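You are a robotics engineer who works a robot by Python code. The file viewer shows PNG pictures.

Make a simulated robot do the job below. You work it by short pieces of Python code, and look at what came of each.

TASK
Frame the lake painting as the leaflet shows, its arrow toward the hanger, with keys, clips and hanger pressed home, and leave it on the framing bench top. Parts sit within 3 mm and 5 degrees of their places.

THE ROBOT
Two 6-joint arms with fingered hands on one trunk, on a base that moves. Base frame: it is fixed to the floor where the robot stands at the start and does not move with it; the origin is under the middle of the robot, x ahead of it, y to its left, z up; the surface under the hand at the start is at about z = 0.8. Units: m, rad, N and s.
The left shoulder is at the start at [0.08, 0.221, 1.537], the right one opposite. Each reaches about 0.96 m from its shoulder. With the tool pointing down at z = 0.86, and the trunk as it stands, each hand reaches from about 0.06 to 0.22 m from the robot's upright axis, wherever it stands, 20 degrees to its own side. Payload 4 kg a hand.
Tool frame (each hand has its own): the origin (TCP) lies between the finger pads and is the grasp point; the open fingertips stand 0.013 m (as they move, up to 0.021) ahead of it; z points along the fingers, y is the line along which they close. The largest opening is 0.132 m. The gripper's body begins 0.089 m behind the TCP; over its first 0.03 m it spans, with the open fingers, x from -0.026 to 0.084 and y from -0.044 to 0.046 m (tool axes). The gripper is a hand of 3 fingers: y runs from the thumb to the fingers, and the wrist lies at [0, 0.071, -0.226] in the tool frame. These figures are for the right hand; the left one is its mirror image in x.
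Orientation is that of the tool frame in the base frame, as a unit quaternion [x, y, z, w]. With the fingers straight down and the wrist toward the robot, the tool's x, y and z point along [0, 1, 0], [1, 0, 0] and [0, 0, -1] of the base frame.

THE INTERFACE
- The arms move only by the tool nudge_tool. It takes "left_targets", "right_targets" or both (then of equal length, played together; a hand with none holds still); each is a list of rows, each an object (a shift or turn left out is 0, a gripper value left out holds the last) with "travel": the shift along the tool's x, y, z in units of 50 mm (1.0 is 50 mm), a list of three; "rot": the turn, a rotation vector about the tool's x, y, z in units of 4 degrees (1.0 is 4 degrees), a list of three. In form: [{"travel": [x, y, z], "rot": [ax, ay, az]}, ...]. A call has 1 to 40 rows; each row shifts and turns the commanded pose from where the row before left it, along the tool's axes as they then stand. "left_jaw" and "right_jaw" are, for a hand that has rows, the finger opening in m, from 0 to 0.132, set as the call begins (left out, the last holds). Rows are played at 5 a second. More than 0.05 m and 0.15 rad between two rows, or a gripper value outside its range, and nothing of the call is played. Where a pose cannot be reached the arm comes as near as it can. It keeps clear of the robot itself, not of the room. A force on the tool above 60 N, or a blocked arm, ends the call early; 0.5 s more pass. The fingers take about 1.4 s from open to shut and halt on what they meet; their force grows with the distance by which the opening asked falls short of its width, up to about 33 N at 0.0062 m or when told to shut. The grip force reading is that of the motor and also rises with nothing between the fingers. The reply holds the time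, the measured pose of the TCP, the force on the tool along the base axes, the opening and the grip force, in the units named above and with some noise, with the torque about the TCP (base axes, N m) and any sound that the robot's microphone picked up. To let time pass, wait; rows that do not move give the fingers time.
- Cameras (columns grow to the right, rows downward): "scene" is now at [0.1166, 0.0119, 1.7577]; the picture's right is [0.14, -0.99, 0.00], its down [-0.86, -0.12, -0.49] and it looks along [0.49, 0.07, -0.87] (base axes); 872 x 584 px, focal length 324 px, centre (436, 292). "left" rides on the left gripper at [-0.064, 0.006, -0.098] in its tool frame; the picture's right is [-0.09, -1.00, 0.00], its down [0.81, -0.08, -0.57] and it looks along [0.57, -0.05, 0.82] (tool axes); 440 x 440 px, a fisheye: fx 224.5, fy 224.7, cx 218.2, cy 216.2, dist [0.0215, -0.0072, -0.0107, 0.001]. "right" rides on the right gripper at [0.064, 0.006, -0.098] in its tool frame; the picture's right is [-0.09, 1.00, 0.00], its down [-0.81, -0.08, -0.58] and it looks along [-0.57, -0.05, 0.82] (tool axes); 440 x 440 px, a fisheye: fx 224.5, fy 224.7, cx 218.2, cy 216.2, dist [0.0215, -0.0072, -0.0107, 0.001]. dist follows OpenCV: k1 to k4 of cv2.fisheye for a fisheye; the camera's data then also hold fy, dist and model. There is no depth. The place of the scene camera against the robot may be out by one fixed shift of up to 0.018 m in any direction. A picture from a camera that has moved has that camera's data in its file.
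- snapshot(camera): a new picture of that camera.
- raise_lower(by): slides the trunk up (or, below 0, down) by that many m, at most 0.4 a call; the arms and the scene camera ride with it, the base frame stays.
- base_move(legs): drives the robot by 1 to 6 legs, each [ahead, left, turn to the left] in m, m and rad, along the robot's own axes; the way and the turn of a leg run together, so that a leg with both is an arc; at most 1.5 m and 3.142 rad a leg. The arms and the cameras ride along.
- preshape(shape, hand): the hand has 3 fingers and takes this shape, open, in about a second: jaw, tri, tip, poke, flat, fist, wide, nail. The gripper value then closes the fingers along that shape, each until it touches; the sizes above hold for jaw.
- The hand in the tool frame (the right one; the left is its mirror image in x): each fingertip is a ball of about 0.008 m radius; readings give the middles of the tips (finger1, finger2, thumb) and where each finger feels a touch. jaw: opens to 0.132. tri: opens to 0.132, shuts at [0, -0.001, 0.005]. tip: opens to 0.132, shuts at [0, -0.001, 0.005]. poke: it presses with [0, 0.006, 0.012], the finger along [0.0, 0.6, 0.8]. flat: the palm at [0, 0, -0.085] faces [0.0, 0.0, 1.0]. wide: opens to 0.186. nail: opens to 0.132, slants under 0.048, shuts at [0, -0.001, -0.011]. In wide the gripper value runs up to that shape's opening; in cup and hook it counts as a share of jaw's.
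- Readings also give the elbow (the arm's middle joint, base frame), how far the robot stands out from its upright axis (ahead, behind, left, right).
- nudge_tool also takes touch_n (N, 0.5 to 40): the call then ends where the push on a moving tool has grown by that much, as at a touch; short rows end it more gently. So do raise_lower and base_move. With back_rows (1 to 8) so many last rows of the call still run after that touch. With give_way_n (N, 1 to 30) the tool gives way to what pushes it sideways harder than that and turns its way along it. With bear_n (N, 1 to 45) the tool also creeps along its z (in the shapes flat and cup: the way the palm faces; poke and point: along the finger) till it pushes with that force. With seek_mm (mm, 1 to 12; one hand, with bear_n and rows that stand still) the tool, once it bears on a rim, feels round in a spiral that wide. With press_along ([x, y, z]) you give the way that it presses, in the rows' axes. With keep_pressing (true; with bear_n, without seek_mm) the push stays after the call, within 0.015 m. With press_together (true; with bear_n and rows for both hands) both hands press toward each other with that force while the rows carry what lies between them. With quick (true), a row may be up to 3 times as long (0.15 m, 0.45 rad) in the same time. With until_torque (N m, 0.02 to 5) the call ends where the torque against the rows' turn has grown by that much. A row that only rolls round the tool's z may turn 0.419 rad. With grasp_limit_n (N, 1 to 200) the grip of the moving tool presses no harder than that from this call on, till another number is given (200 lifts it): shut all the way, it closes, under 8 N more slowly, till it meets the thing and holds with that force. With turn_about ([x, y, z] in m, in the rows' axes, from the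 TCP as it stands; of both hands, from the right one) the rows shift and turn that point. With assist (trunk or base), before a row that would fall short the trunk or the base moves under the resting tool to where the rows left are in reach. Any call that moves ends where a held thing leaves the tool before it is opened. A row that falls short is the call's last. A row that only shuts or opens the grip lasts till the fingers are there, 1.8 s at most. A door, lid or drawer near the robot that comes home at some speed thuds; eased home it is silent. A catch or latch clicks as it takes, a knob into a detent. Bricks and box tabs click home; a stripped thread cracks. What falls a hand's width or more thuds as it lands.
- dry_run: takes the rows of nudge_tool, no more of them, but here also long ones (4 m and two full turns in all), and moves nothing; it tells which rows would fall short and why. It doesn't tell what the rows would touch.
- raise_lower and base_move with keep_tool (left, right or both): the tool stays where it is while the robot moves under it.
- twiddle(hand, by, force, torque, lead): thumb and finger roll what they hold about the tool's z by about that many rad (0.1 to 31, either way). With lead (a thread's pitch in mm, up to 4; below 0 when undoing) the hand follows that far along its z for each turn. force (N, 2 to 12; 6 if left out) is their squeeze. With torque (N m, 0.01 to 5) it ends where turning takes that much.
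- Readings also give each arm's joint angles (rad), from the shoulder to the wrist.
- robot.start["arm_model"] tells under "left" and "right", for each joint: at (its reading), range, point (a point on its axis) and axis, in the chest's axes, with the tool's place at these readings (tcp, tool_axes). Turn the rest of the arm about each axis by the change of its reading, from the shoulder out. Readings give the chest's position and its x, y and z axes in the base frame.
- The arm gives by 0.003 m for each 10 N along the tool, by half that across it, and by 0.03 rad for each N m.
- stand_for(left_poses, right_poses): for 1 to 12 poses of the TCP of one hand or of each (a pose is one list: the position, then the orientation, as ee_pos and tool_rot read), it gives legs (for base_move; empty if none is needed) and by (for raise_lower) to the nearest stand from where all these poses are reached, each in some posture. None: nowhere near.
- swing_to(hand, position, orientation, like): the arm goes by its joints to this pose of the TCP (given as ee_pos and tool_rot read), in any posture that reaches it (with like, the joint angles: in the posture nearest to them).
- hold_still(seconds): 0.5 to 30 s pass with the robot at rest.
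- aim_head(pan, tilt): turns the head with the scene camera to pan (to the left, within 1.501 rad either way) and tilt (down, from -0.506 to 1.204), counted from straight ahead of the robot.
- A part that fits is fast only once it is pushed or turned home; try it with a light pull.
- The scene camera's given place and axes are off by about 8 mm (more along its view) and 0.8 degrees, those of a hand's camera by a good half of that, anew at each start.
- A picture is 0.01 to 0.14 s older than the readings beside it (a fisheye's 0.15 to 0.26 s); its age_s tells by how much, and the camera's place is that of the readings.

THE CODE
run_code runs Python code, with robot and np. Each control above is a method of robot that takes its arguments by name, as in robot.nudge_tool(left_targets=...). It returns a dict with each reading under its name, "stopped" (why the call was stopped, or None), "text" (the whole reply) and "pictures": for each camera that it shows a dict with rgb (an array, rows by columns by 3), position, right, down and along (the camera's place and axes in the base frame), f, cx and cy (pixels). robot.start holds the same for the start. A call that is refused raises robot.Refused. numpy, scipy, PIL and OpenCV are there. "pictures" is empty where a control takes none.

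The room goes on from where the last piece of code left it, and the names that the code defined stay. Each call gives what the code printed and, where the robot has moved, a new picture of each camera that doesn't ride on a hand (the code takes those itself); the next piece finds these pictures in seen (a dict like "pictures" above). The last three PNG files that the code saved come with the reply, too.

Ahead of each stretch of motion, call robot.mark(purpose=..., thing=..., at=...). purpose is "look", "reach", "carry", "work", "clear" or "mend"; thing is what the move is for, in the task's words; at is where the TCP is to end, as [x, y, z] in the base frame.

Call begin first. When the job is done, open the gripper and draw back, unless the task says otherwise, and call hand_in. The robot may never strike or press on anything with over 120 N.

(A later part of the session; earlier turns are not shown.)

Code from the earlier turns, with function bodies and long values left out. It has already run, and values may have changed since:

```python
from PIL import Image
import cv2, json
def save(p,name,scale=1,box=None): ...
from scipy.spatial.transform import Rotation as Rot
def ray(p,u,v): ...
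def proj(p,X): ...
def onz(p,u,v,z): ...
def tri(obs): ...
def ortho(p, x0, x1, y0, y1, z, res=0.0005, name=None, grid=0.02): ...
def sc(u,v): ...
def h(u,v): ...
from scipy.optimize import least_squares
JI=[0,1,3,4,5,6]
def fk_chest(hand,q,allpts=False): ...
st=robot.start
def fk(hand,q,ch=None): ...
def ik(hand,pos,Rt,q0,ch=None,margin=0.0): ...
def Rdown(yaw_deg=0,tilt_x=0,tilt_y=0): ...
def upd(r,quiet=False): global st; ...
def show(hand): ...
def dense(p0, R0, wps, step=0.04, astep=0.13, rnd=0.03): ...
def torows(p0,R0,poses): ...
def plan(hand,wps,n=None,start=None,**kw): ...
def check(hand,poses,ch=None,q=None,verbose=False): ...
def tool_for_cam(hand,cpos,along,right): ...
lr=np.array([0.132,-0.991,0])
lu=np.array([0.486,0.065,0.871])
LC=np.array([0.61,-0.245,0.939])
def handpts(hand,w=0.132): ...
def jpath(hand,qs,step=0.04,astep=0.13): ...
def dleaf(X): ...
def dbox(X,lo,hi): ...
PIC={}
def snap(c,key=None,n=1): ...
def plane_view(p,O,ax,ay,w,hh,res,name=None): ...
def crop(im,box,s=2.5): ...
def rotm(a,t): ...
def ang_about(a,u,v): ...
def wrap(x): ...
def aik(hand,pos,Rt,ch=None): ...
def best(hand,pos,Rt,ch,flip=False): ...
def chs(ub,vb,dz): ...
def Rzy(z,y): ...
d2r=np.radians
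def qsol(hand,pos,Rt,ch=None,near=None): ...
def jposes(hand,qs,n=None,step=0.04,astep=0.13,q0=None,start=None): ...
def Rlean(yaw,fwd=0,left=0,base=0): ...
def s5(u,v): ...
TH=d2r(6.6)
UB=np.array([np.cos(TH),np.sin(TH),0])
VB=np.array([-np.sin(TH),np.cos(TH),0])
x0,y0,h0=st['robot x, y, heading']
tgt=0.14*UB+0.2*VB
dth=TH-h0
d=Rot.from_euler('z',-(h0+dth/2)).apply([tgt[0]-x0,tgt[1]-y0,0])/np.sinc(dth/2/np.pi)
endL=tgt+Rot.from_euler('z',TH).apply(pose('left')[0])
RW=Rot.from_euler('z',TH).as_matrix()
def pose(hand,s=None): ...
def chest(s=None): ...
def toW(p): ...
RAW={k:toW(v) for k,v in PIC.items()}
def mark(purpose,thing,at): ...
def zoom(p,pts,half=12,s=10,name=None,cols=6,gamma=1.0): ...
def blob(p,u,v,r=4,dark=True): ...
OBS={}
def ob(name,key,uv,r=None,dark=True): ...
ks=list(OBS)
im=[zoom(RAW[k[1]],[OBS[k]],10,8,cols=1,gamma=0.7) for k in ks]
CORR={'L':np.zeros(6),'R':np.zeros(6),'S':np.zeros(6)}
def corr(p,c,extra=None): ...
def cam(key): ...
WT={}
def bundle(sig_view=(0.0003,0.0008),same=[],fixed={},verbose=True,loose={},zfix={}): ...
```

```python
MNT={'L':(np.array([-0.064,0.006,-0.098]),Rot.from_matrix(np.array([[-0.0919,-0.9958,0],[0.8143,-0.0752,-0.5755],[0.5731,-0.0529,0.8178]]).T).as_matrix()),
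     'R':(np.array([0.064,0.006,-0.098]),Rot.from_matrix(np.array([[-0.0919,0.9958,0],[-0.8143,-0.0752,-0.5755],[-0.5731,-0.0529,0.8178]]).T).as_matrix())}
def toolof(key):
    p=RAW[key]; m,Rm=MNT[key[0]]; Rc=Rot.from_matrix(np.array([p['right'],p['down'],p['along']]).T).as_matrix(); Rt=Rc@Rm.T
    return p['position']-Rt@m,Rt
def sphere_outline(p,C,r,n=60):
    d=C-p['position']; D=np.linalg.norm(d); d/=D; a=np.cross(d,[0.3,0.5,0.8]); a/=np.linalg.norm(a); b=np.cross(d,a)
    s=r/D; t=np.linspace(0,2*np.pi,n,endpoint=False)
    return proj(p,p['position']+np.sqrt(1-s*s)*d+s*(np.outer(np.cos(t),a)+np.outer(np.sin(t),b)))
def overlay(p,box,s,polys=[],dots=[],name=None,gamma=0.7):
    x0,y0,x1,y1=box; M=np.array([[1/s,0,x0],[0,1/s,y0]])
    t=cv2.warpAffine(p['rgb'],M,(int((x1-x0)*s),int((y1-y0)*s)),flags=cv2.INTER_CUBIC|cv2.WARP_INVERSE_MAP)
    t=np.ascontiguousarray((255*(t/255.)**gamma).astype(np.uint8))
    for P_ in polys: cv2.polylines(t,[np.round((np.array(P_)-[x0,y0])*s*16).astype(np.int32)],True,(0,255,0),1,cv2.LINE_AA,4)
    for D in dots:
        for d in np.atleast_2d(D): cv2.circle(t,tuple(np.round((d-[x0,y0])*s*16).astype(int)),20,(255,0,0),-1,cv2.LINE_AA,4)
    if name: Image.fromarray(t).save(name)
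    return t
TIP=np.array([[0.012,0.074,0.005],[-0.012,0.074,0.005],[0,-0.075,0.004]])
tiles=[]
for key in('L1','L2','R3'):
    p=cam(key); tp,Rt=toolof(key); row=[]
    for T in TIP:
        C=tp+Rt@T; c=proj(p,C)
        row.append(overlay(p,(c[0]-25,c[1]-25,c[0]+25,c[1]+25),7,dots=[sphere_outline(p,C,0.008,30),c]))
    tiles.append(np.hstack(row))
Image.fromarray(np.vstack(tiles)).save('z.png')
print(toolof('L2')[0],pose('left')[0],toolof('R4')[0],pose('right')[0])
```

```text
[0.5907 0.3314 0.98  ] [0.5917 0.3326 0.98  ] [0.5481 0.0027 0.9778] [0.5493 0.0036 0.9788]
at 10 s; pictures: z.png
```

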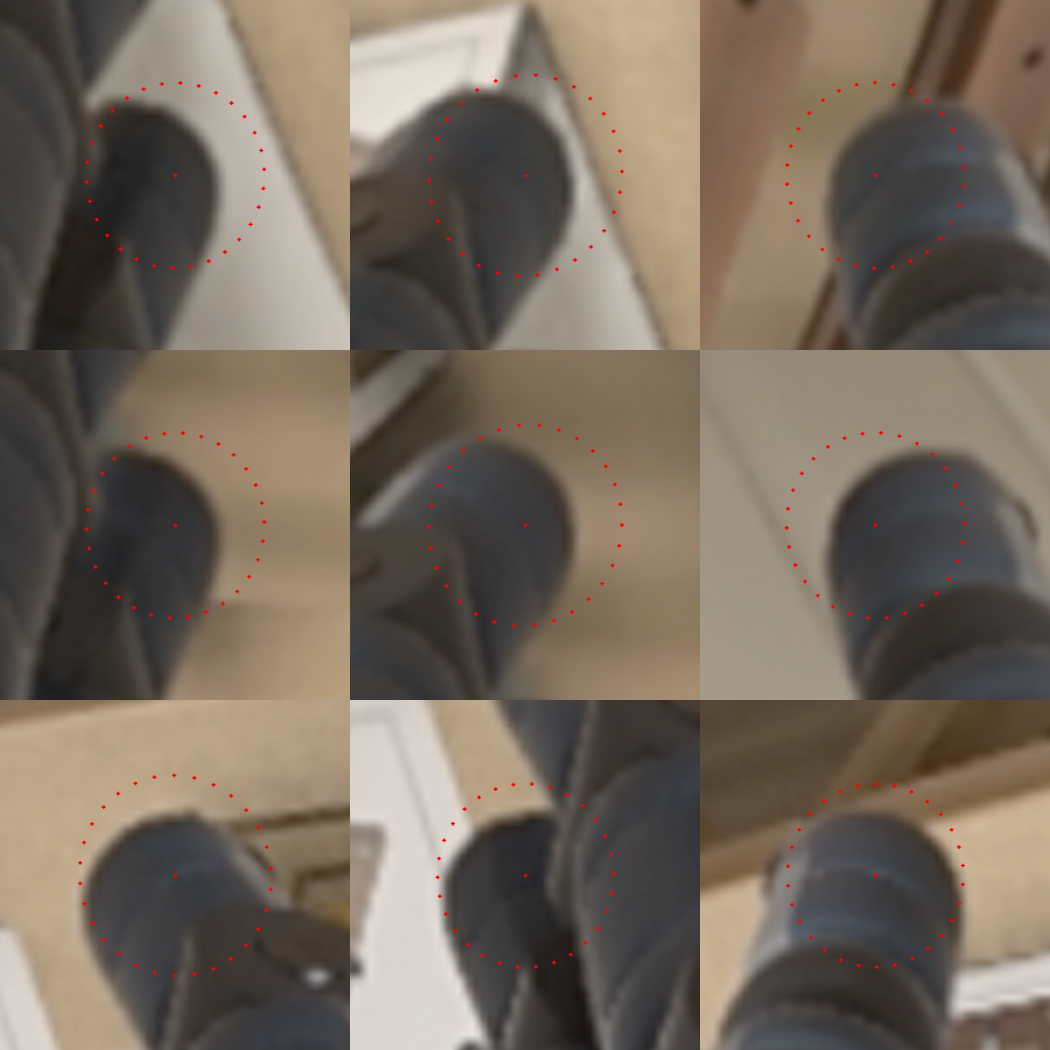

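```python
def patch(p,X,ax,ay,half,res):
    n=int(round(half/res)); a=np.arange(-n,n+1)*res; U,V=np.meshgrid(a,a)
    uv=proj(p,X+U[...,None]*ax+V[...,None]*ay).astype(np.float32)
    return cv2.remap(p['rgb'],uv[...,0],uv[...,1],cv2.INTER_CUBIC).astype(np.float32)
def match(ka,kb,X,ax,ay,half=0.012,srch=0.012,res=0.0004,blur=2.0):
    A=patch(cam(ka),X,ax,ay,half,res).mean(2); B=patch(cam(kb),X,ax,ay,half+srch,res).mean(2)
    A=cv2.GaussianBlur(A,(0,0),blur); B=cv2.GaussianBlur(B,(0,0),blur)
    M=cv2.matchTemplate(B,A,cv2.TM_CCOEFF_NORMED); i,j=np.unravel_index(M.argmax(),M.shape)
    if i in(0,M.shape[0]-1) or j in(0,M.shape[1]-1): return None,0
    di=0.5*(M[i-1,j]-M[i+1,j])/(M[i-1,j]-2*M[i,j]+M[i+1,j]); dj=0.5*(M[i,j-1]-M[i,j+1])/(M[i,j-1]-2*M[i,j]+M[i,j+1])
    c=(M.shape[0]-1)/2
    return tuple(proj(cam(kb),X+(j+dj-c)*res*ax+(i+di-c)*res*ay)),M[i,j]
LCw=RW.T@LC; lrw=RW.T@lr; luw=RW.T@lu
cnt=0
for px in[(110,410),(365,405),(620,400),(872,400),(110,632),(377,630),(226,520),(480,505),(745,480),(985,500),(220,740),(480,725),(740,700),(520,355),(770,355),(330,335),(325,635),(580,630),(570,410),(320,410),(420,280),(535,320),(750,260),(890,305),(1020,350)]:
    X=LCw+(px[0]-600)*0.0004*lrw-(px[1]-450)*0.0004*luw; nm='lf%d_%d'%px; got={}
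    for kb in('R1','R3','R4'):
        uv=proj(cam(kb),X)
        if np.hypot(*(uv-218))>205: continue
        m,s=match('R2',kb,X,lrw,-luw,0.014,0.02)
        if s>0.9: got[kb]=m
    if got:
        OBS[(nm,'R2')]=tuple(proj(cam('R2'),X)); WT[nm]=0.35; cnt+=1
        for kb,m in got.items(): OBS[(nm,kb)]=m
    print(px,list(got),end='; ')
ob('k1','R4',h(849,223),10,False);ob('k2','R4',h(775,218),10,False);ob('k3','R4',h(545,289),10,False);ob('k3','L1',h(413,414),10,False)
ob('k2','R0',h(211,43),9,False);ob('k3','R0',h(290,168),9,False)
ob('h1','R4',h(929,449),2.5);ob('h2n','R4',h(1035,360),2.5)
ob('sun','R4',h(593,589));ob('pTR','R4',h(452,668));ob('pTR','L1',h(323,729));ob('pTR','R0',h(457,181));ob('mTR','R4',h(472,728));ob('mTR','L1',h(348,765))
del OBS[('sun','R4')]
ob('bh1','R4',h(639,753),2.5);ob('bh2','R4',h(691,747),2.5);ob('bh1','L1',h(495,782),2.5);ob('bh2','L1',h(540,784),2.5)
ob('trayFR','R4',h(390,195));ob('trayFR','L1',h(285,323));ob('trayFR','R0',h(257,295))
ob('lbBL','R4',h(404,555));ob('lbBL','L1',h(321,598));ob('lbBL','R0',h(599,263))
for n in('pTR','mTR','trayFR','lbBL'): WT[n]=0.7
def showobs(ks,name='z.png',half=10,s=8):
    im=[zoom(RAW[k[1]],[OBS[k]],half,s,cols=1,gamma=0.7) for k in ks]
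    for t,k in zip(im,ks): cv2.putText(t,k[0]+' '+k[1],(3,12),0,0.45,(255,255,0),1)
    while len(im)%8: im.append(np.zeros_like(im[0]))
    Image.fromarray(np.vstack([np.hstack(im[i:i+8]) for i in range(0,len(im),8)])).save(name)
showobs([k for k in OBS if k not in ks and not k[0].startswith('lf')])
import inspect
src_prior=np.r_[0.0035,0.0035,0.007,[0.006]*3]
def bundle(sig_view=(0.0003,0.0008),same=[],verbose=True,loose={},zfix={},only=None):
    names=sorted({n for n,k in OBS}); names=[n for n in names if sum(1 for a,b in OBS if a==n)>=2]
    obs=[(n,k) for n,k in OBS if n in names]; keys=sorted({k for n,k in obs}); cams=sorted({k[0] for k in keys})
    X0=[tri([(cam(k),*OBS[(n,k)]) for a,k in obs if a==n])[0] for n in names]
    nc,nk,npt=len(cams),len(keys),len(names)
    byk={k:[(names.index(n),OBS[(n,k)],WT.get((n,k),WT.get(n,0.25))) for n,kk in obs if kk==k] for k in keys}
    byk={k:([a[0] for a in o],np.array([a[1] for a in o]),np.array([a[2] for a in o])[:,None]) for k,o in byk.items()}
    def f(x):
        C=x[:6*nc].reshape(-1,6); E=x[6*nc:6*(nc+nk)].reshape(-1,6); X=x[6*(nc+nk):].reshape(-1,3); res=[]
        for i,k in enumerate(keys):
            p=corr(RAW[k],C[cams.index(k[0])],E[i]); o=byk[k]
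            res.append(((proj(p,X[o[0]])-o[1])/o[2]).ravel())
        for i,c in enumerate(cams): res.append(C[i]/(src_prior*(3 if c=='S' else 1)))
        for i,k in enumerate(keys): s=loose.get(k,sig_view); res.append(E[i]/np.r_[[s[0]]*3,[s[1]]*3])
        for grp in same:
            z=X[[names.index(n) for n in grp if n in names],2]; res.append((z-z.mean())/0.0001)
        for n,z in zfix.items():
            if n in names: res.append([(X[names.index(n),2]-z)/0.0002])
        return np.concatenate(res)
    x0=np.r_[np.concatenate([CORR[c] for c in cams]),np.zeros(6*nk),np.ravel(X0)]
    r=least_squares(f,x0,loss='soft_l1',f_scale=2.0,x_scale=1e-3,max_nfev=40)
    cov=np.linalg.inv(r.jac.T@r.jac); sd=np.sqrt(np.diag(cov)); x=r.x
    for i,c in enumerate(cams):
        CORR[c]=x[6*i:6*i+6]; print(c,'mm',(x[6*i:6*i+3]*1e3).round(2),'+-',(sd[6*i:6*i+3]*1e3).round(2),'deg',np.degrees(x[6*i+3:6*i+6]).round(2),'+-',np.degrees(sd[6*i+3:6*i+6]).round(2))
    E=x[6*nc:6*(nc+nk)].reshape(-1,6); X=x[6*(nc+nk):].reshape(-1,3); PT={n:X[i] for i,n in enumerate(names)}
    print('cost',round(2*r.cost,1),'nobs',len(obs))
    if verbose:
        for i,k in enumerate(keys): print(' view',k,(E[i,:3]*1e3).round(2),np.degrees(E[i,3:]).round(2))
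        for i,n in enumerate(names):
            rs=[(k,(proj(corr(RAW[k],CORR[k[0]],E[keys.index(k)]),X[i])-OBS[(n,k)]).round(1).tolist()) for a,k in obs if a==n]
            if (n.startswith('lf') or (only and not only(n))) and max(np.abs(a[1]).max() for a in rs)<1: continue
            print(' ',n,X[i],(sd[6*(nc+nk)+3*i:][:3]*1e3).round(1),rs)
    return PT
SAME=[['h1','h2n','h2f','h3','h4n','h4f'],['k1','k2','k3','k4'],['trayFL','trayFR','trayBL']]
print()
PT=bundle(same=SAME,loose={'L2':(0.001,0.002),'R4':(0.001,0.002)})
```

```text
(110, 410) ['R1']; (365, 405) ['R1', 'R3']; (620, 400) ['R1', 'R3']; (872, 400) []; (110, 632) ['R1', 'R4']; (377, 630) ['R1', 'R3', 'R4']; (226, 520) ['R3', 'R4']; (480, 505) ['R1', 'R3']; (745, 480) ['R1', 'R3']; (985, 500) []; (220, 740) ['R3', 'R4']; (480, 725) ['R1', 'R3', 'R4']; (740, 700) []; (520, 355) ['R1', 'R3']; (770, 355) ['R3']; (330, 335) ['R1', 'R3']; (325, 635) ['R1', 'R3', 'R4']; (580, 630) ['R1', 'R3']; (570, 410) ['R1', 'R3']; (320, 410) ['R1', 'R3', 'R4']; (420, 280) ['R3']; (535, 320) ['R3']; (750, 260) ['R3']; (890, 305) []; (1020, 350) []; 
L mm [0.1  1.7  7.76] +- [0.85 0.8  0.79] deg [-0.35 -0.28  0.  ] +- [0.12 0.12 0.09]
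R mm [-1.61 -0.94  0.3 ] +- [0.64 0.63 0.69] deg [0.58 0.27 0.31] +- [0.12 0.13 0.09]
cost 57.9 nobs 115
 view L0 [-0.02  0.   -0.05] [-0.01  0.01 -0.01]
 view L1 [ 0.06 -0.13  0.03] [-0.02 -0.02  0.02]
 view L2 [-0.75  1.01  0.04] [ 0.06  0.02 -0.13]
 view R0 [-0.04 -0.04  0.05] [-0.01  0.01  0.01]
 view R1 [ 0.22  0.24 -0.02] [-0.   -0.01  0.03]
 view R2 [-0.12 -0.14 -0.08] [-0.02  0.02 -0.  ]
 view R3 [ 0.07 -0.02  0.1 ] [ 0.03 -0.02 -0.02]
 view R4 [-1.17  0.18 -0.49] [ 0.11  0.13 -0.13]
  bTL [0.7547 0.1405 0.9365] [1.9 1.5 3.1] [('L0', [0.0, -0.2]), ('L1', [0.4, 0.1])]
  benchBL [0.9085 0.4878 0.7966] [3.  2.6 2.9] [('L2', [0.1, 0.1]), ('L0', [0.1, -0.1])]
  bh1 [0.7565 0.0338 0.9056] [3.1 0.6 1.8] [('R4', [-0.2, -0.2]), ('L1', [0.2, 0.3])]
  bh2 [0.7528 0.0637 0.9078] [2.8 0.6 1.6] [('R4', [-0.1, -0.2]), ('L1', [0.1, 0.2])]
  h1 [0.6219 0.22   0.8224] [0.6 0.5 1. ] [('L2', [-0.1, -0.1]), ('L1', [-0.1, 0.0]), ('L0', [0.1, 0.1]), ('R4', [0.1, 0.2])]
  h2f [0.6588 0.293  0.8224] [0.6 0.6 1. ] [('L2', [-0.0, -0.0]), ('L0', [-0.1, 0.0])]
  h2n [0.5621 0.2928 0.8224] [0.6 0.6 1. ] [('L2', [0.0, 0.1]), ('L1', [-0.1, -0.2]), ('R4', [0.1, -0.1])]
  h3 [0.5971 0.345  0.8224] [0.6 0.6 1. ] [('L2', [-0.0, 0.1]), ('L1', [0.0, -0.1])]
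  h4f [0.6727 0.3966 0.8224] [0.7 0.8 1. ] [('L2', [-0.0, -0.0]), ('L0', [-0.0, 0.0])]
  h4n [0.576  0.3969 0.8224] [0.7 0.8 1. ] [('L2', [0.0, 0.0]), ('L1', [-0.0, -0.0])]
  k1 [0.4987 0.1495 0.8173] [0.5 0.5 0.9] [('L2', [-0.1, -0.2]), ('L1', [-0.0, 0.2]), ('R4', [-0.0, 0.0])]
  k2 [0.499  0.111  0.8173] [0.5 0.5 0.9] [('L2', [0.0, -0.1]), ('L1', [-0.1, 0.3]), ('R4', [0.0, -0.0]), ('R0', [-0.2, -0.1])]
  k3 [0.53   0.0045 0.8173] [0.5 0.6 0.9] [('R4', [0.1, -0.0]), ('L1', [0.1, -0.1]), ('R0', [0.2, 0.2])]
  k4 [0.7341 0.3444 0.8173] [0.8 0.7 0.9] [('L2', [0.2, 0.0]), ('L0', [0.1, -0.2])]
  lbBL [ 0.6836 -0.0986  0.8025] [1.2 1.  2.1] [('R4', [0.4, 0.6]), ('L1', [0.0, -0.5]), ('R0', [-0.2, 0.4])]
  mTL [0.6736 0.1399 0.9381] [0.8 0.7 1.3] [('L0', [-0.0, 0.1]), ('L1', [-0.2, -0.0])]
  mTR [ 0.6756 -0.0414  0.9372] [5.7 2.  3.6] [('R4', [0.5, 0.6]), ('L1', [-0.7, -0.9])]
  pTL [0.6332 0.139  0.9387] [0.8 0.7 1.2] [('L0', [-0.1, 0.2]), ('L1', [-0.3, -0.1])]
  pTR [ 0.6344 -0.0416  0.9376] [0.7 0.7 1. ] [('R4', [-0.2, 0.4]), ('L1', [-0.7, -0.8]), ('R0', [0.0, -0.7])]
  stripFL [0.5415 0.1683 0.8165] [0.9 0.9 1.6] [('L2', [-0.1, 0.3]), ('L1', [0.2, -0.4])]
  trayBL [0.7664 0.4329 0.8046] [1.5 1.5 1.5] [('L2', [0.0, 0.1]), ('L0', [0.1, -0.0])]
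  trayFL [0.4741 0.4305 0.8046] [1.2 1.3 1.5] [('L2', [-0.5, 0.6]), ('L1', [1.1, -0.7])]
  trayFR [ 0.4772 -0.0604  0.8046] [0.7 0.9 1.5] [('R4', [0.2, 0.2]), ('L1', [-0.0, -0.1]), ('R0', [-0.1, 0.3])]
at 10 s; pictures: z.png
```

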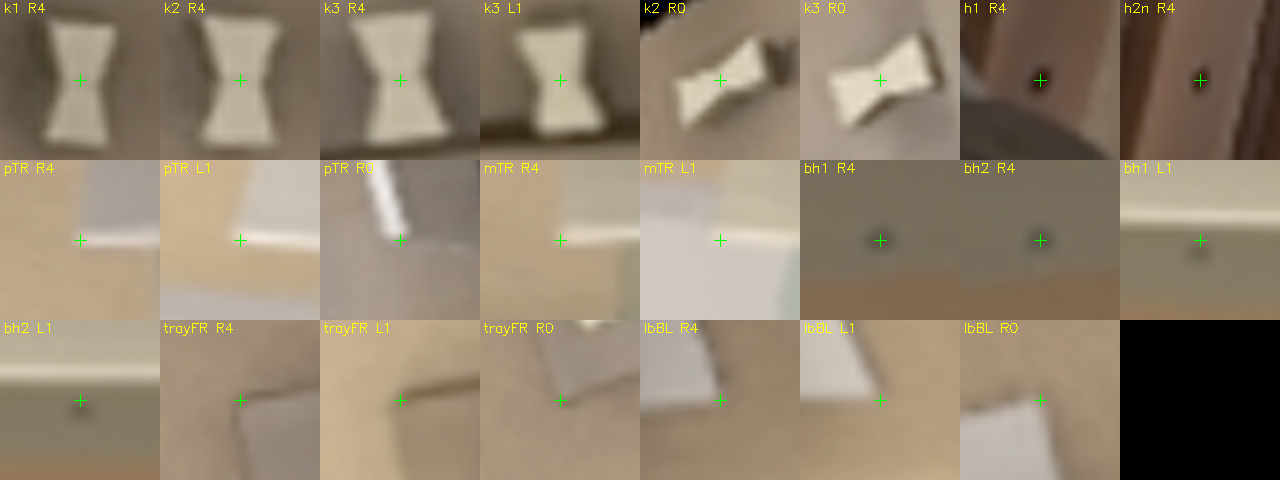

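```python
def top(p,x0,x1,y0,y1,z,res=0.0002,name=None,grid=0.01,polys=[],dots=[],gamma=0.7,lab=2):
    xs=x1-np.arange(int(round((x1-x0)/res)))*res; ys=y1-np.arange(int(round((y1-y0)/res)))*res
    X,Y=np.meshgrid(xs,ys,indexing='ij')
    uv=proj(p,np.stack([X,Y,np.full_like(X,z)],-1)).astype(np.float32)
    im=cv2.remap(p['rgb'],uv[...,0],uv[...,1],cv2.INTER_CUBIC)
    im=np.ascontiguousarray((255*(im/255.)**gamma).astype(np.uint8))
    def px(P_):
        P_=np.atleast_2d(np.array(P_,float))
        if P_.shape[1]==3:
            c=p['position']; P_=c+(P_-c)*((z-c[2])/(P_[:,2]-c[2]))[:,None]
        return np.round(np.c_[(y1-P_[:,1])/res,(x1-P_[:,0])/res]*16).astype(np.int32)
    if grid:
        gxs=np.arange(np.ceil(x0/grid),np.floor(x1/grid)+1); gys=np.arange(np.ceil(y0/grid),np.floor(y1/grid)+1)
        for i in gxs:
            r=int(round((x1-i*grid)/res))
            if i%lab==0: cv2.putText(im,'%.3f'%(i*grid),(2,r+4),0,0.4,(0,255,255),1)
            for j in gys:
                c=int(round((y1-j*grid)/res))
                if 0<=r<im.shape[0] and 0<=c<im.shape[1]: im[r,c]=(0,255,255); im[max(r-1,0),c]=(0,255,255)
        for j in gys:
            if j%lab==0: c=int(round((y1-j*grid)/res)); cv2.putText(im,'%.3f'%(j*grid),(c-18,12),0,0.4,(0,255,255),1)
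    for P_ in polys: cv2.polylines(im,[px(P_)],True,(0,255,0),1,cv2.LINE_AA,4)
    for D in dots:
        for d in px(D): cv2.circle(im,tuple(int(a) for a in d),24,(255,0,0),-1,cv2.LINE_AA,4)
    if name: Image.fromarray(im).save(name)
    return im
ZT=0.8042; ZR=0.8222
top(cam('L2'),0.465,0.78,0.14,0.445,ZR,0.00025,'a.png');
top(cam('R4'),0.465,0.62,-0.07,0.18,0.8173,0.0002,'b.png');
```

```text
at 10 s; pictures: a.png, b.png
```

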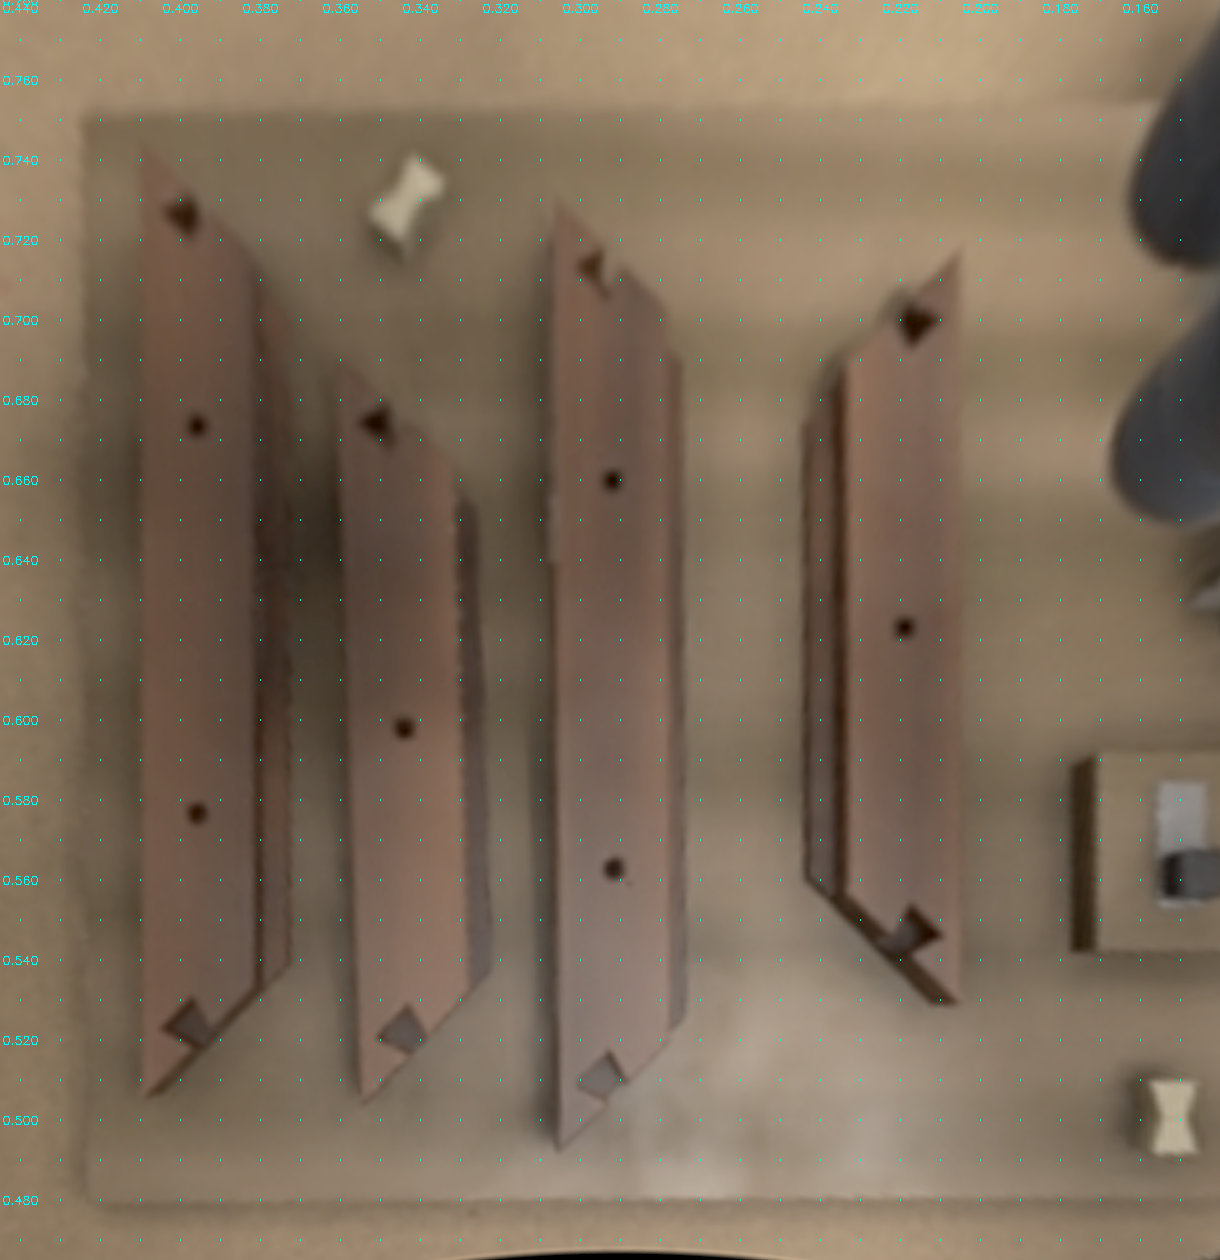

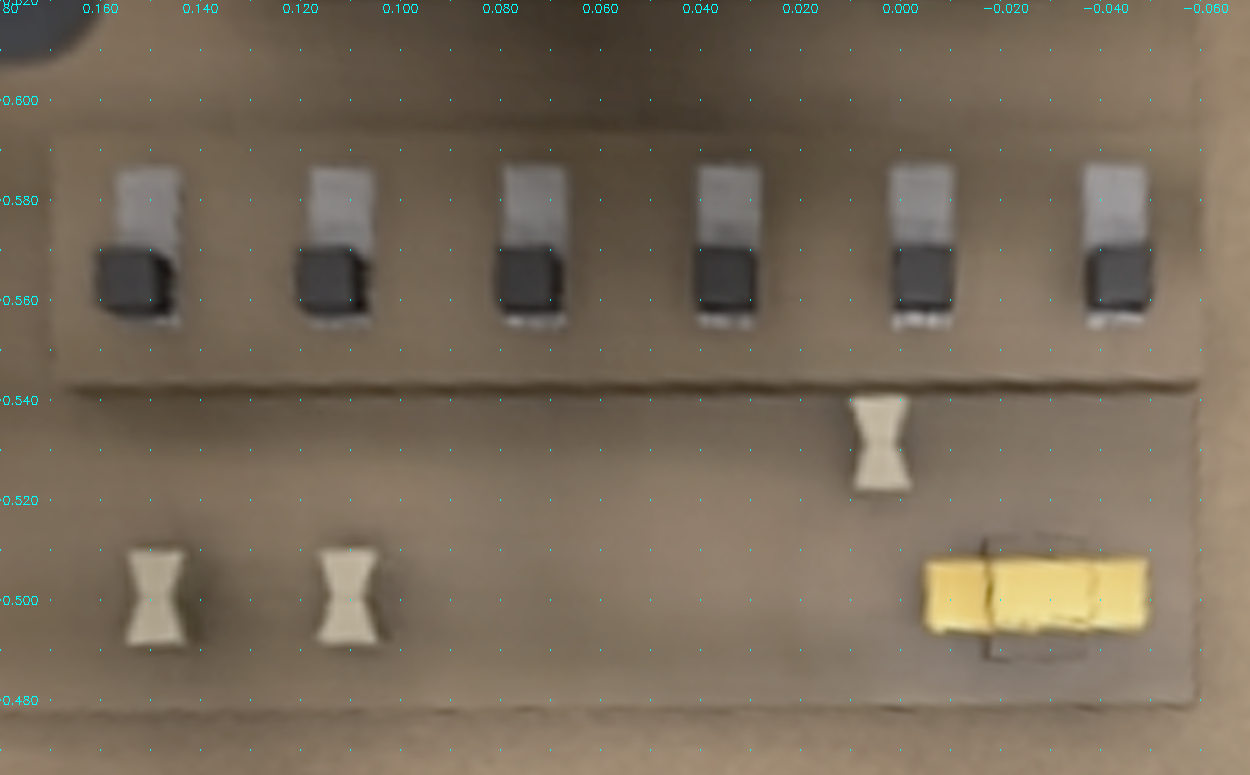

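```python
c0,C0=chest(); print(c0)
def chz(dz,du=0,dv=0): return (np.array([c0[0]+du,c0[1]+dv,1.537+dz]),C0)
def Rsheet(a,sgn=1,lean=0):  # in-plane angle a (0 = from above, + = hand comes from the left), fingers on far side if sgn=1
    return Rot.from_euler('y',-lean,degrees=True).as_matrix()@Rzy([0,-np.sin(d2r(a)),-np.cos(d2r(a))],[sgn,0,0])
print('in-plane angle -30..90 by 15')
for dv in(0,0.1):
  for u in(0.634,0.674,0.714,0.754):
    for dz in(0.05,0,-0.05,-0.1,-0.15,-0.2,-0.3):
        row=[]
        for a in range(-30,91,15):
            pt=(u,0.049,0.925) if a<45 else (u,0.125,0.92 if a<70 else 0.875)
            m=min(best('left',pt,Rsheet(a),chz(dz,0,dv)),best('left',np.array(pt)+[0,0,0.035],Rsheet(a),chz(dz,0,dv)))
            row.append('%5.2f'%m if m>-0.3 else '    .')
        if any(x.strip()!='.' and float(x)>-0.08 for x in row): print('dv',dv,'u',u,'dz %5.2f'%dz,' '.join(row))
```

```text
[0.1421 0.2026 1.5366]
in-plane angle -30..90 by 15
dv 0 u 0.634 dz  0.05     .     .     .     .     .  0.02     .     .     .
dv 0 u 0.634 dz  0.00     .     .     .  0.07  0.12  0.04  0.06     .     .
dv 0 u 0.634 dz -0.05     .     . -0.09 -0.06 -0.00 -0.06 -0.02     .     .
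dv 0 u 0.634 dz -0.10     . -0.20 -0.22 -0.18 -0.10 -0.15 -0.09 -0.01     .
dv 0 u 0.674 dz  0.00     .     .     .     .     .  0.04     .     .     .
dv 0 u 0.674 dz -0.05     .     .     .  0.00  0.04 -0.03  0.01     .     .
dv 0 u 0.674 dz -0.10     .     . -0.14 -0.13 -0.07 -0.13 -0.08     .     .
dv 0 u 0.674 dz -0.15     .     . -0.27 -0.23 -0.16 -0.21 -0.14 -0.06     .
dv 0 u 0.714 dz -0.05     .     .     .     .     .  0.02     .     .     .
dv 0 u 0.714 dz -0.10     .     .     . -0.04 -0.01 -0.09 -0.04     .     .
dv 0 u 0.754 dz -0.10     .     .     .     .     . -0.01     .     .     .
dv 0 u 0.754 dz -0.15     .     .     .     . -0.03 -0.13 -0.08     .     .
dv 0.1 u 0.634 dz  0.00     .     .     .     .     .  0.05     .     .     .
dv 0.1 u 0.634 dz -0.05     .     .     .     .  0.06  0.12  0.12     .     .
dv 0.1 u 0.634 dz -0.10     .     .     .  0.04  0.09  0.03  0.09     .     .
dv 0.1 u 0.634 dz -0.15     .     . -0.05 -0.07 -0.00 -0.04  0.04  0.12     .
dv 0.1 u 0.634 dz -0.20     .     . -0.18 -0.16 -0.08 -0.10 -0.01  0.08  0.08
dv 0.1 u 0.634 dz -0.30     .     .     .     . -0.20 -0.20 -0.07  0.04  0.08
dv 0.1 u 0.674 dz -0.05     .     .     .     .     .  0.06     .     .     .
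dv 0.1 u 0.674 dz -0.10     .     .     .     .  0.04  0.05  0.10     .     .
dv 0.1 u 0.674 dz -0.15     .     .     .  0.01  0.04 -0.03  0.04  0.01     .
dv 0.1 u 0.674 dz -0.20     .     .     . -0.10 -0.05 -0.10 -0.01  0.07     .
dv 0.1 u 0.674 dz -0.30     .     . -0.24 -0.26 -0.18 -0.20 -0.08  0.02  0.05
dv 0.1 u 0.714 dz -0.10     .     .     .     .     .  0.04     .     .     .
dv 0.1 u 0.714 dz -0.15     .     .     .     .     . -0.00  0.06     .     .
dv 0.1 u 0.714 dz -0.20     .     .     .     .  0.01 -0.08 -0.01  0.01     .
dv 0.1 u 0.714 dz -0.30     .     .     . -0.17 -0.14 -0.19 -0.09  0.01  0.03
dv 0.1 u 0.754 dz -0.20     .     .     .     .     . -0.03  0.03     .     .
dv 0.1 u 0.754 dz -0.30     .     .     .     . -0.04 -0.16 -0.08  0.01     .
at 10 s; pictures: none, as the robot has not moved
```

```python
def Rlay(t,ydown,az=0):
    z=np.array([0,-np.cos(d2r(t)),-np.sin(d2r(t))]); y=np.array([0,-np.sin(d2r(t)),np.cos(d2r(t))])*(-1 if ydown else 1)
    return Rzy(z,y)
def sols(hand,p,Rt,ch): return [(round(m,2),q[JI].round(2).tolist()) for m,q in aik(hand,p,Rt,ch) if m>-0.1]
for dz in(-0.05,-0.1,-0.2):
    print('dz',dz); ch=chz(dz)
    for u in(0.634,0.754):
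        for zz in(0.925,1.07): print(' pick180',u,zz,sols('left',(u,0.049,zz),Rdown(180),ch))
    print(' out',sols('left',(0.7,0.3,0.97),Rdown(180),ch))
    for t in(25,45):
        p=(0.597,0.2505+0.118*np.cos(d2r(t)),0.813+0.118*np.sin(d2r(t)))
        print(' layA',t,sols('left',p,Rlay(t,1),ch)); print(' layC',t,sols('left',p,Rlay(t,0),ch))
    for nm,hd,p,y in[('R4',0,(0.625,0.396,0.815),-90),('R2',0,(0.611,0.292,0.815),-90),('R2 put',0,(0.597,0.236,0.815),90),('R3',1,(0.598,0.344,0.815),90),('R3 put',1,(0.492,0.316,0.815),180),('R1',1,(0.623,0.219,0.815),90),('R1 put',1,(0.702,0.316,0.815),180)]:
        hd=('left','right')[hd]; print(' ',nm,hd,round(best(hd,p,Rdown(y),ch),2),round(best(hd,np.array(p)+[0,0,0.06],Rdown(y),ch),2),end=';')
    print()
```

```text
dz -0.05
 pick180 0.634 0.925 [(np.float64(0.25), [-0.82, 0.35, 1.33, 2.62, 1.22, 0.89]), (np.float64(0.55), [-0.82, 0.35, 1.33, -0.53, -1.22, -2.25])]
 pick180 0.634 1.07 [(np.float64(0.21), [-0.82, 0.43, 1.64, 2.65, 1.56, 0.7]), (np.float64(0.45), [-0.82, 0.43, 1.64, -0.49, -1.56, -2.45])]
 pick180 0.754 0.925 [(np.float64(0.18), [-0.67, 0.66, 0.84, 2.64, 0.98, 0.85]), (np.float64(0.18), [-0.67, 0.66, 0.84, -0.5, -0.98, -2.29])]
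 pick180 0.754 1.07 [(np.float64(0.14), [-0.67, 0.67, 1.24, 2.72, 1.35, 0.65]), (np.float64(0.47), [-0.67, 0.67, 1.24, -0.42, -1.35, -2.49])]
 out [(np.float64(-0.08), [-0.29, 0.15, 1.74, 2.95, 1.22, 0.29]), (np.float64(0.15), [-0.29, 0.15, 1.74, -0.2, -1.22, -2.85])]
 layA 25 []
 layC 25 [(np.float64(0.14), [0.28, 0.07, 1.33, -2.72, 1.54, 1.25]), (np.float64(0.47), [0.28, 0.07, 1.33, 0.42, -1.54, -1.89])]
 layA 45 [(np.float64(0.16), [0.31, 0.1, 1.25, -1.73, 1.85, -1.83]), (np.float64(0.16), [0.31, 0.1, 1.25, 1.41, -1.85, 1.32])]
 layC 45 [(np.float64(0.34), [0.06, -0.0, 1.67, 0.09, -1.67, -1.62])]
  R4 left 0.38 0.24;  R2 left 0.25 0.11;  R2 put left 0.61 0.57;  R3 right -1 0.11;  R3 put right 0.63 0.72;  R1 right 0.21 0.07;  R1 put right 0.12 0.31;
dz -0.1
 pick180 0.634 0.925 [(np.float64(0.23), [-0.82, 0.36, 1.46, 2.64, 1.34, 0.82]), (np.float64(0.67), [-0.82, 0.36, 1.46, -0.5, -1.34, -2.33])]
 pick180 0.634 1.07 [(np.float64(0.21), [-0.82, 0.49, 1.71, 2.65, 1.67, 0.64]), (np.float64(0.34), [-0.82, 0.49, 1.71, -0.49, -1.67, -2.5])]
 pick180 0.754 0.925 [(np.float64(0.18), [-0.67, 0.64, 1.02, 2.68, 1.12, 0.76]), (np.float64(0.29), [-0.67, 0.64, 1.02, -0.46, -1.12, -2.38])]
 pick180 0.754 1.07 [(np.float64(0.14), [-0.67, 0.71, 1.31, 2.73, 1.46, 0.6]), (np.float64(0.46), [-0.67, 0.71, 1.31, -0.42, -1.46, -2.54])]
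 out [(np.float64(-0.09), [-0.29, 0.19, 1.85, 2.95, 1.36, 0.26]), (np.float64(0.12), [-0.29, 0.19, 1.85, -0.19, -1.36, -2.88])]
 layA 25 [(np.float64(-0.05), [0.42, 0.25, 0.85, -1.51, 2.06, -1.97]), (np.float64(-0.05), [0.42, 0.25, 0.85, 1.63, -2.06, 1.17])]
 layC 25 [(np.float64(0.14), [0.28, 0.04, 1.52, -2.72, 1.68, 1.31]), (np.float64(0.33), [0.28, 0.04, 1.52, 0.42, -1.68, -1.83])]
 layA 45 [(np.float64(0.13), [0.31, 0.06, 1.45, -1.68, 1.87, -1.66]), (np.float64(0.13), [0.31, 0.06, 1.45, 1.46, -1.87, 1.48])]
 layC 45 [(np.float64(0.19), [0.06, 0.0, 1.8, 0.09, -1.81, -1.61])]
  R4 left 0.26 0.13;  R2 left 0.13 -0.01;  R2 put left 0.59 0.45;  R3 right 0.1 -0.05;  R3 put right 0.74 0.6;  R1 right 0.1 -0.06;  R1 put right 0.28 0.45;
dz -0.2
 pick180 0.634 0.925 [(np.float64(0.21), [-0.82, 0.44, 1.65, 2.65, 1.57, 0.69]), (np.float64(0.44), [-0.82, 0.44, 1.65, -0.49, -1.57, -2.45])]
 pick180 0.634 1.07 [(np.float64(0.14), [-0.82, 0.65, 1.78, 2.63, 1.87, 0.53]), (np.float64(0.14), [-0.82, 0.65, 1.78, -0.51, -1.87, -2.62])]
 pick180 0.754 0.925 [(np.float64(0.14), [-0.67, 0.67, 1.25, 2.72, 1.36, 0.64]), (np.float64(0.47), [-0.67, 0.67, 1.25, -0.42, -1.36, -2.5])]
 pick180 0.754 1.07 [(np.float64(0.13), [-0.67, 0.84, 1.39, 2.73, 1.65, 0.52]), (np.float64(0.36), [-0.67, 0.84, 1.39, -0.41, -1.65, -2.62])]
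 out [(np.float64(-0.1), [-0.29, 0.31, 2.0, 2.96, 1.63, 0.21]), (np.float64(0.07), [-0.29, 0.31, 2.0, -0.18, -1.63, -2.93])]
 layA 25 [(np.float64(0.0), [0.42, 0.11, 1.35, -1.33, 2.0, -1.57]), (np.float64(0.0), [0.42, 0.11, 1.35, 1.81, -2.0, 1.57])]
 layC 25 [(np.float64(0.07), [0.28, 0.05, 1.8, -2.69, 1.94, 1.44]), (np.float64(0.07), [0.28, 0.05, 1.8, 0.45, -1.94, -1.71])]
 layA 45 [(np.float64(0.12), [0.31, 0.05, 1.75, -1.59, 1.89, -1.36]), (np.float64(0.12), [0.31, 0.05, 1.75, 1.55, -1.89, 1.79])]
 layC 45 [(np.float64(-0.1), [0.06, 0.08, 2.02, 0.1, -2.1, -1.58])]
  R4 left 0.05 -0.08;  R2 left -0.09 -0.22;  R2 put left 0.36 0.23;  R3 right -0.16 -0.3;  R3 put right 0.5 0.36;  R1 right -0.15 -0.27;  R1 put right 0.55 0.51;
at 10 s; pictures: none, as the robot has not moved
```

```python
def chb(ub,vb,hd,dz): return (np.array([ub+0.004,vb,1.537+dz]),Rot.from_euler('z',hd,degrees=True).as_matrix())
res=[]
play=(0.597,0.2505+0.118*np.cos(d2r(25)),0.813+0.118*np.sin(d2r(25)))
for ub in(0.12,0.15):
  for hd in(0,-15,-30,-45):
    for vb in(0.15,0.2,0.25,0.3,0.35,0.4,0.45):
        ms=[]
        for u in(0.634,0.674,0.714,0.754):
            bb=(-9,0)
            for dz in(0.05,0.02,-0.02,-0.06,-0.1):
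                ch=chb(ub,vb,hd,dz)
                m=min(best('left',(u,0.049,0.925),Rsheet(0),ch),best('left',(u,0.049,0.96),Rsheet(0),ch))
                bb=max(bb,(round(m,2),dz))
            ms.append(bb)
        res.append((min(m[0] for m in ms),ub,vb,hd,[(float(a),b) for a,b in ms],[round(float(best('left',play,Rlay(25,0),chb(ub,vb,hd,dz))),2) for dz in(0.05,0,-0.05)]))
for x in sorted(res,key=lambda x:-x[0])[:14]: print(x)
```

```text
(np.float64(0.03), 0.15, 0.35, -45, [(0.11, 0.05), (0.07, 0.05), (0.04, 0.02), (0.03, -0.02)], [0.52, 0.59, 0.46])
(np.float64(0.02), 0.15, 0.3, -45, [(0.02, 0.05), (0.04, 0.05), (0.08, 0.05), (0.04, 0.02)], [0.48, 0.52, 0.38])
(np.float64(-0.01), 0.15, 0.3, -30, [(0.08, 0.05), (0.06, 0.02), (0.03, -0.02), (-0.01, -0.06)], [0.45, 0.6, 0.46])
(np.float64(-0.02), 0.12, 0.35, -45, [(0.09, 0.05), (0.07, 0.02), (0.02, -0.02), (-0.02, -0.06)], [0.46, 0.6, 0.46])
(np.float64(-0.02), 0.15, 0.25, -30, [(0.03, 0.05), (0.07, 0.05), (0.03, 0.02), (-0.02, -0.02)], [0.41, 0.53, 0.39])
(np.float64(-0.03), 0.12, 0.3, -45, [(0.03, 0.05), (0.06, 0.05), (0.02, 0.02), (-0.03, -0.02)], [0.42, 0.53, 0.39])
(np.float64(-0.04), 0.15, 0.15, -15, [(-0.03, 0.05), (0.02, 0.05), (-0.01, 0.02), (-0.04, -0.02)], [0.24, 0.44, 0.36])
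(np.float64(-0.05), 0.12, 0.25, -45, [(-0.05, 0.05), (-0.03, 0.05), (0.02, 0.05), (-0.01, 0.02)], [0.36, 0.48, 0.34])
(np.float64(-0.05), 0.15, 0.2, -15, [(0.06, 0.05), (0.02, 0.02), (-0.03, -0.02), (-0.05, -0.06)], [0.3, 0.51, 0.4])
(np.float64(-0.05), 0.15, 0.2, -30, [(-0.05, 0.05), (-0.02, 0.05), (0.03, 0.05), (-0.0, 0.02)], [0.35, 0.48, 0.34])
(np.float64(-0.05), 0.15, 0.25, -45, [(-0.05, 0.05), (-0.04, 0.05), (-0.02, 0.05), (0.04, 0.05)], [0.42, 0.43, 0.32])
(np.float64(-0.06), 0.12, 0.2, -30, [(-0.03, 0.05), (0.01, 0.05), (-0.02, 0.02), (-0.06, -0.02)], [0.29, 0.5, 0.36])
(np.float64(-0.06), 0.15, 0.4, -45, [(0.11, 0.02), (0.05, -0.02), (-0.02, -0.06), (-0.06, -0.1)], [0.54, 0.68, 0.55])
(np.float64(-0.07), 0.12, 0.25, -30, [(0.06, 0.05), (0.01, 0.05), (-0.04, -0.02), (-0.07, -0.06)], [0.34, 0.55, 0.4])
at 10 s; pictures: none, as the robot has not moved
```

```python
def RlayB(t,az=0):
    return Rot.from_euler('z',az,degrees=True).as_matrix()@Rzy([np.cos(d2r(t)),0,-np.sin(d2r(t))],[-np.sin(d2r(t)),0,-np.cos(d2r(t))])
U0=0.482; VC=0.309
T=[('R4 pick','left',(0.625,0.396,0.815),[-90]),('R4 put','left',(U0+0.174,VC,0.815),[-180]),
('R2 pick','right',(0.611,0.292,0.815),[90,-90]),('R2 put','right',(U0+0.014,VC,0.815),[180,0]),
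('R3 pick','right',(0.608,0.344,0.815),[90,-90]),('R3 put','right',(U0+0.094,VC+0.105,0.815),[90,-90]),
('R1 pick','right',(0.623,0.219,0.815),[90,-90]),('R1 put','right',(U0+0.094,VC-0.105,0.815),[90,-90])]
for hd in('left','right'):
    T+=[('k1',hd,(0.5,0.149,0.815),[90,-90]),('k3',hd,(0.531,0.004,0.815),[90,-90]),('k4',hd,(0.734,0.344,0.815),[55,-125]),
    ('NL',hd,(U0+0.012,VC+0.107,0.83),[135,-45]),('NR',hd,(U0+0.012,VC-0.107,0.83),[45,-135]),('FL',hd,(U0+0.176,VC+0.107,0.83),[45,-135]),('FR',hd,(U0+0.176,VC-0.107,0.83),[135,-45]),
    ('clip6',hd,(0.563,0.15,0.825),[90,-90]),('clip1',hd,(0.563,-0.043,0.825),[90,-90]),('cN',hd,(U0+0.014,VC+0.048,0.83),[90,-90]),('cF',hd,(U0+0.174,VC+0.048,0.83),[90,-90]),('cL',hd,(U0+0.094,VC+0.105,0.83),[180,0]),('cR',hd,(U0+0.094,VC-0.105,0.83),[180,0])]
DZ=(0.03,0,-0.03,-0.06,-0.1)
for nm,hd,p,ys in T:
    s=''
    for y in ys:
        s+=' |%5d:'%y+' '.join('%5.2f'%max(best(hd,p,Rdown(y),chz(dz)),-0.99) for dz in DZ)
        if abs(y)==180: s+=' q7 %s'%[round(q[6],2) for m,q in aik(hd,p,Rdown(y),chz(-0.06)) if q[5]<0]
    print('%8s %5s'%(nm,hd),s)
for dz in(-0.05,-0.12):
  for du in(0,-0.08):
    for t in(25,35,45):
        p=(U0+0.159-0.118*np.cos(d2r(t)),VC,0.813+0.118*np.sin(d2r(t)))
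        print(dz,du,t,'L',sols('left',p,RlayB(t),chz(dz,du)),'R',sols('right',p,RlayB(t),chz(dz,du)))
```

```text
R4 pick  left  |  -90: 0.24  0.35  0.43  0.36  0.26
  R4 put  left  | -180: 0.34  0.34  0.30  0.26  0.23 q7 [np.float64(-2.74)]
 R2 pick right  |   90:-0.99 -0.99 -0.99  0.09  0.10 |  -90: 0.10  0.21  0.32  0.42  0.56
  R2 put right  |  180: 0.33  0.45  0.57  0.68  0.75 q7 [np.float64(-1.98)] |    0: 0.04  0.15  0.18  0.08 -0.03
 R3 pick right  |   90:-0.99 -0.99 -0.99 -0.99  0.07 |  -90: 0.01  0.12  0.22  0.33  0.45
  R3 put right  |   90:-0.99 -0.99 -0.99 -0.99 -0.99 |  -90:-0.99  0.04  0.14  0.24  0.37
 R1 pick right  |   90:-0.99  0.04  0.14  0.21  0.10 |  -90: 0.17  0.29  0.40  0.50  0.64
  R1 put right  |   90: 0.09  0.20  0.22  0.13  0.02 |  -90: 0.32  0.44  0.56  0.67  0.66
      k1  left  |   90: 0.45  0.57  0.69  0.81  0.78 |  -90: 0.16  0.21  0.11  0.02 -0.09
      k3  left  |   90: 0.08  0.19  0.30  0.40  0.53 |  -90:-0.99 -0.99 -0.99 -0.99  0.09
      k4  left  |   55:-0.99 -0.99 -0.99  0.06  0.18 | -125:-0.99  0.10  0.20  0.30  0.43
      NL  left  |  135: 0.80  0.80  0.77  0.67  0.55 |  -45: 0.15  0.06 -0.02 -0.10 -0.20
      NR  left  |   45: 0.45  0.40  0.33  0.26  0.17 | -135: 0.50  0.53  0.46  0.40  0.31
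      FL  left  |   45: 0.05  0.16  0.13  0.03 -0.08 | -135: 0.37  0.49  0.60  0.71  0.76
      FR  left  |  135: 0.27  0.39  0.39  0.35  0.31 |  -45:-0.99 -0.99  0.00  0.06 -0.11
   clip6  left  |   90: 0.34  0.45  0.57  0.68  0.71 |  -90: 0.05  0.16  0.17  0.08 -0.03
   clip1  left  |   90:-0.99  0.03  0.13  0.22  0.34 |  -90:-0.99 -0.99 -0.99 -0.99 -0.99
      cN  left  |   90: 0.65  0.58  0.52  0.45  0.36 |  -90: 0.39  0.31  0.24  0.17  0.08
      cF  left  |   90: 0.23  0.34  0.45  0.47  0.38 |  -90: 0.17  0.28  0.38  0.31  0.21
      cL  left  |  180:-0.09 -0.10 -0.10 -0.10 -0.11 q7 [np.float64(-3.1)] |    0: 0.10 -0.01 -0.12 -0.21 -0.33
      cR  left  |  180: 0.47  0.59  0.70  0.65  0.59 q7 [np.float64(-2.35)] |    0: 0.09  0.13  0.02 -0.07 -0.19
      k1 right  |   90: 0.32  0.23  0.15  0.07 -0.03 |  -90: 0.57  0.70  0.77  0.70  0.61
      k3 right  |   90: 0.50  0.44  0.37  0.30  0.21 |  -90: 0.53  0.53  0.46  0.39  0.30
      k4 right  |   55:-0.99 -0.99 -0.99 -0.99 -0.99 | -125:-0.99 -0.99 -0.99  0.03  0.14
      NL right  |  135:-0.99  0.00  0.10  0.19  0.27 |  -45: 0.01  0.11  0.21  0.31  0.44
      NR right  |   45: 0.09 -0.02 -0.12 -0.21 -0.33 | -135: 0.10  0.08  0.06  0.05  0.03
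      FL right  |   45:-0.99 -0.99 -0.99 -0.99 -0.99 | -135:-0.99 -0.99 -0.12 -0.13 -0.13
      FR right  |  135: 0.11  0.22  0.32  0.42  0.53 |  -45:-0.99  0.06  0.16  0.25  0.18
   clip6 right  |   90: 0.27  0.28  0.19  0.11  0.01 |  -90: 0.45  0.57  0.69  0.64  0.55
   clip1 right  |   90: 0.48  0.52  0.45  0.38  0.29 |  -90: 0.46  0.44  0.37  0.30  0.20
      cN right  |   90:-0.99  0.03  0.13  0.03 -0.09 |  -90: 0.31  0.43  0.54  0.65  0.69
      cF right  |   90:-0.99 -0.99 -0.99 -0.99 -0.99 |  -90:-0.99  0.00  0.10  0.19  0.31
      cL right  |  180:-0.99  0.06  0.16  0.25  0.38 q7 [np.float64(-1.93)] |    0:-0.99 -0.99 -0.99 -0.99  0.00
      cR right  |  180: 0.46  0.58  0.70  0.66  0.60 q7 [np.float64(-2.34)] |    0: 0.08  0.14  0.03 -0.07 -0.18
-0.05 0 25 L [(np.float64(0.56), [-0.94, -0.4, 1.34, 0.96, 1.26, 2.39]), (np.float64(0.56), [-0.94, -0.4, 1.34, -2.18, -1.26, -0.75])] R [(np.float64(0.19), [-1.32, 0.11, 0.86, 1.22, 1.52, 2.21]), (np.float64(0.19), [-1.32, 0.11, 0.86, -1.93, -1.52, -0.93])]
-0.05 0 35 L [(np.float64(0.68), [-0.84, -0.48, 1.59, 1.11, 0.98, 2.2]), (np.float64(0.68), [-0.84, -0.48, 1.59, -2.03, -0.98, -0.94])] R [(np.float64(0.42), [-1.27, 0.0, 1.19, 1.38, 1.32, 1.98]), (np.float64(0.42), [-1.27, 0.0, 1.19, -1.77, -1.32, -1.16])]
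-0.05 0 45 L [(np.float64(0.66), [-0.71, -0.49, 1.78, 1.38, 0.73, 1.9]), (np.float64(0.66), [-0.71, -0.49, 1.78, -1.77, -0.73, -1.24])] R [(np.float64(0.62), [-1.19, -0.03, 1.4, 1.58, 1.18, 1.75]), (np.float64(0.62), [-1.19, -0.03, 1.4, -1.56, -1.18, -1.39])]
-0.05 -0.08 25 L [(np.float64(0.45), [-0.61, -0.27, 1.25, 0.7, 1.03, 2.55]), (np.float64(0.42), [-0.61, -0.27, 1.25, -2.44, -1.03, -0.59])] R [(np.float64(0.12), [-1.11, 0.21, 0.72, 1.08, 1.38, 2.32]), (np.float64(0.12), [-1.11, 0.21, 0.72, -2.06, -1.38, -0.82])]
-0.05 -0.08 35 L [(np.float64(0.68), [-0.55, -0.33, 1.5, 0.91, 0.73, 2.32]), (np.float64(0.63), [-0.55, -0.33, 1.5, -2.23, -0.73, -0.82])] R [(np.float64(0.34), [-1.06, 0.1, 1.08, 1.28, 1.14, 2.05]), (np.float64(0.34), [-1.06, 0.1, 1.08, -1.87, -1.14, -1.09])]
-0.05 -0.08 45 L [(np.float64(0.82), [-0.49, -0.33, 1.67, 1.34, 0.51, 1.88]), (np.float64(0.82), [-0.49, -0.33, 1.67, -1.81, -0.51, -1.26])] R [(np.float64(0.5), [-1.0, 0.07, 1.28, 1.54, 0.99, 1.77]), (np.float64(0.5), [-1.0, 0.07, 1.28, -1.61, -0.99, -1.37])]
-0.12 0 25 L [(np.float64(0.63), [-0.94, -0.52, 1.66, 1.02, 1.15, 2.21]), (np.float64(0.63), [-0.94, -0.52, 1.66, -2.12, -1.15, -0.93])] R [(np.float64(0.49), [-1.32, -0.03, 1.27, 1.24, 1.43, 1.96]), (np.float64(0.49), [-1.32, -0.03, 1.27, -1.9, -1.43, -1.18])]
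-0.12 0 35 L [(np.float64(0.59), [-0.84, -0.56, 1.86, 1.23, 0.9, 1.99]), (np.float64(0.59), [-0.84, -0.56, 1.86, -1.91, -0.9, -1.15])] R [(np.float64(0.6), [-1.27, -0.07, 1.49, 1.44, 1.29, 1.75]), (np.float64(0.6), [-1.27, -0.07, 1.49, -1.71, -1.29, -1.39])]
-0.12 0 45 L [(np.float64(0.55), [-0.71, -0.55, 2.02, 1.59, 0.71, 1.62]), (np.float64(0.55), [-0.71, -0.55, 2.02, -1.55, -0.71, -1.52])] R [(np.float64(0.68), [-1.19, -0.07, 1.65, 1.67, 1.19, 1.53]), (np.float64(0.68), [-1.19, -0.07, 1.65, -1.47, -1.19, -1.62])]
-0.12 -0.08 25 L [(np.float64(0.63), [-0.61, -0.39, 1.58, 0.8, 0.87, 2.38]), (np.float64(0.52), [-0.61, -0.39, 1.58, -2.34, -0.87, -0.77])] R [(np.float64(0.41), [-1.11, 0.05, 1.18, 1.15, 1.25, 2.05]), (np.float64(0.41), [-1.11, 0.05, 1.18, -1.99, -1.25, -1.1])]
-0.12 -0.08 35 L [(np.float64(0.75), [-0.55, -0.41, 1.77, 1.12, 0.62, 2.05]), (np.float64(0.75), [-0.55, -0.41, 1.77, -2.02, -0.62, -1.09])] R [(np.float64(0.61), [-1.06, 0.02, 1.4, 1.39, 1.09, 1.8]), (np.float64(0.61), [-1.06, 0.02, 1.4, -1.75, -1.09, -1.35])]
-0.12 -0.08 45 L [(np.float64(0.65), [-0.49, -0.37, 1.91, 1.7, 0.49, 1.47]), (np.float64(0.65), [-0.49, -0.37, 1.91, -1.44, -0.49, -1.67])] R [(np.float64(0.77), [-1.0, 0.03, 1.54, 1.68, 1.0, 1.51]), (np.float64(0.77), [-1.0, 0.03, 1.54, -1.47, -1.0, -1.63])]
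at 10 s; pictures: none, as the robot has not moved
```

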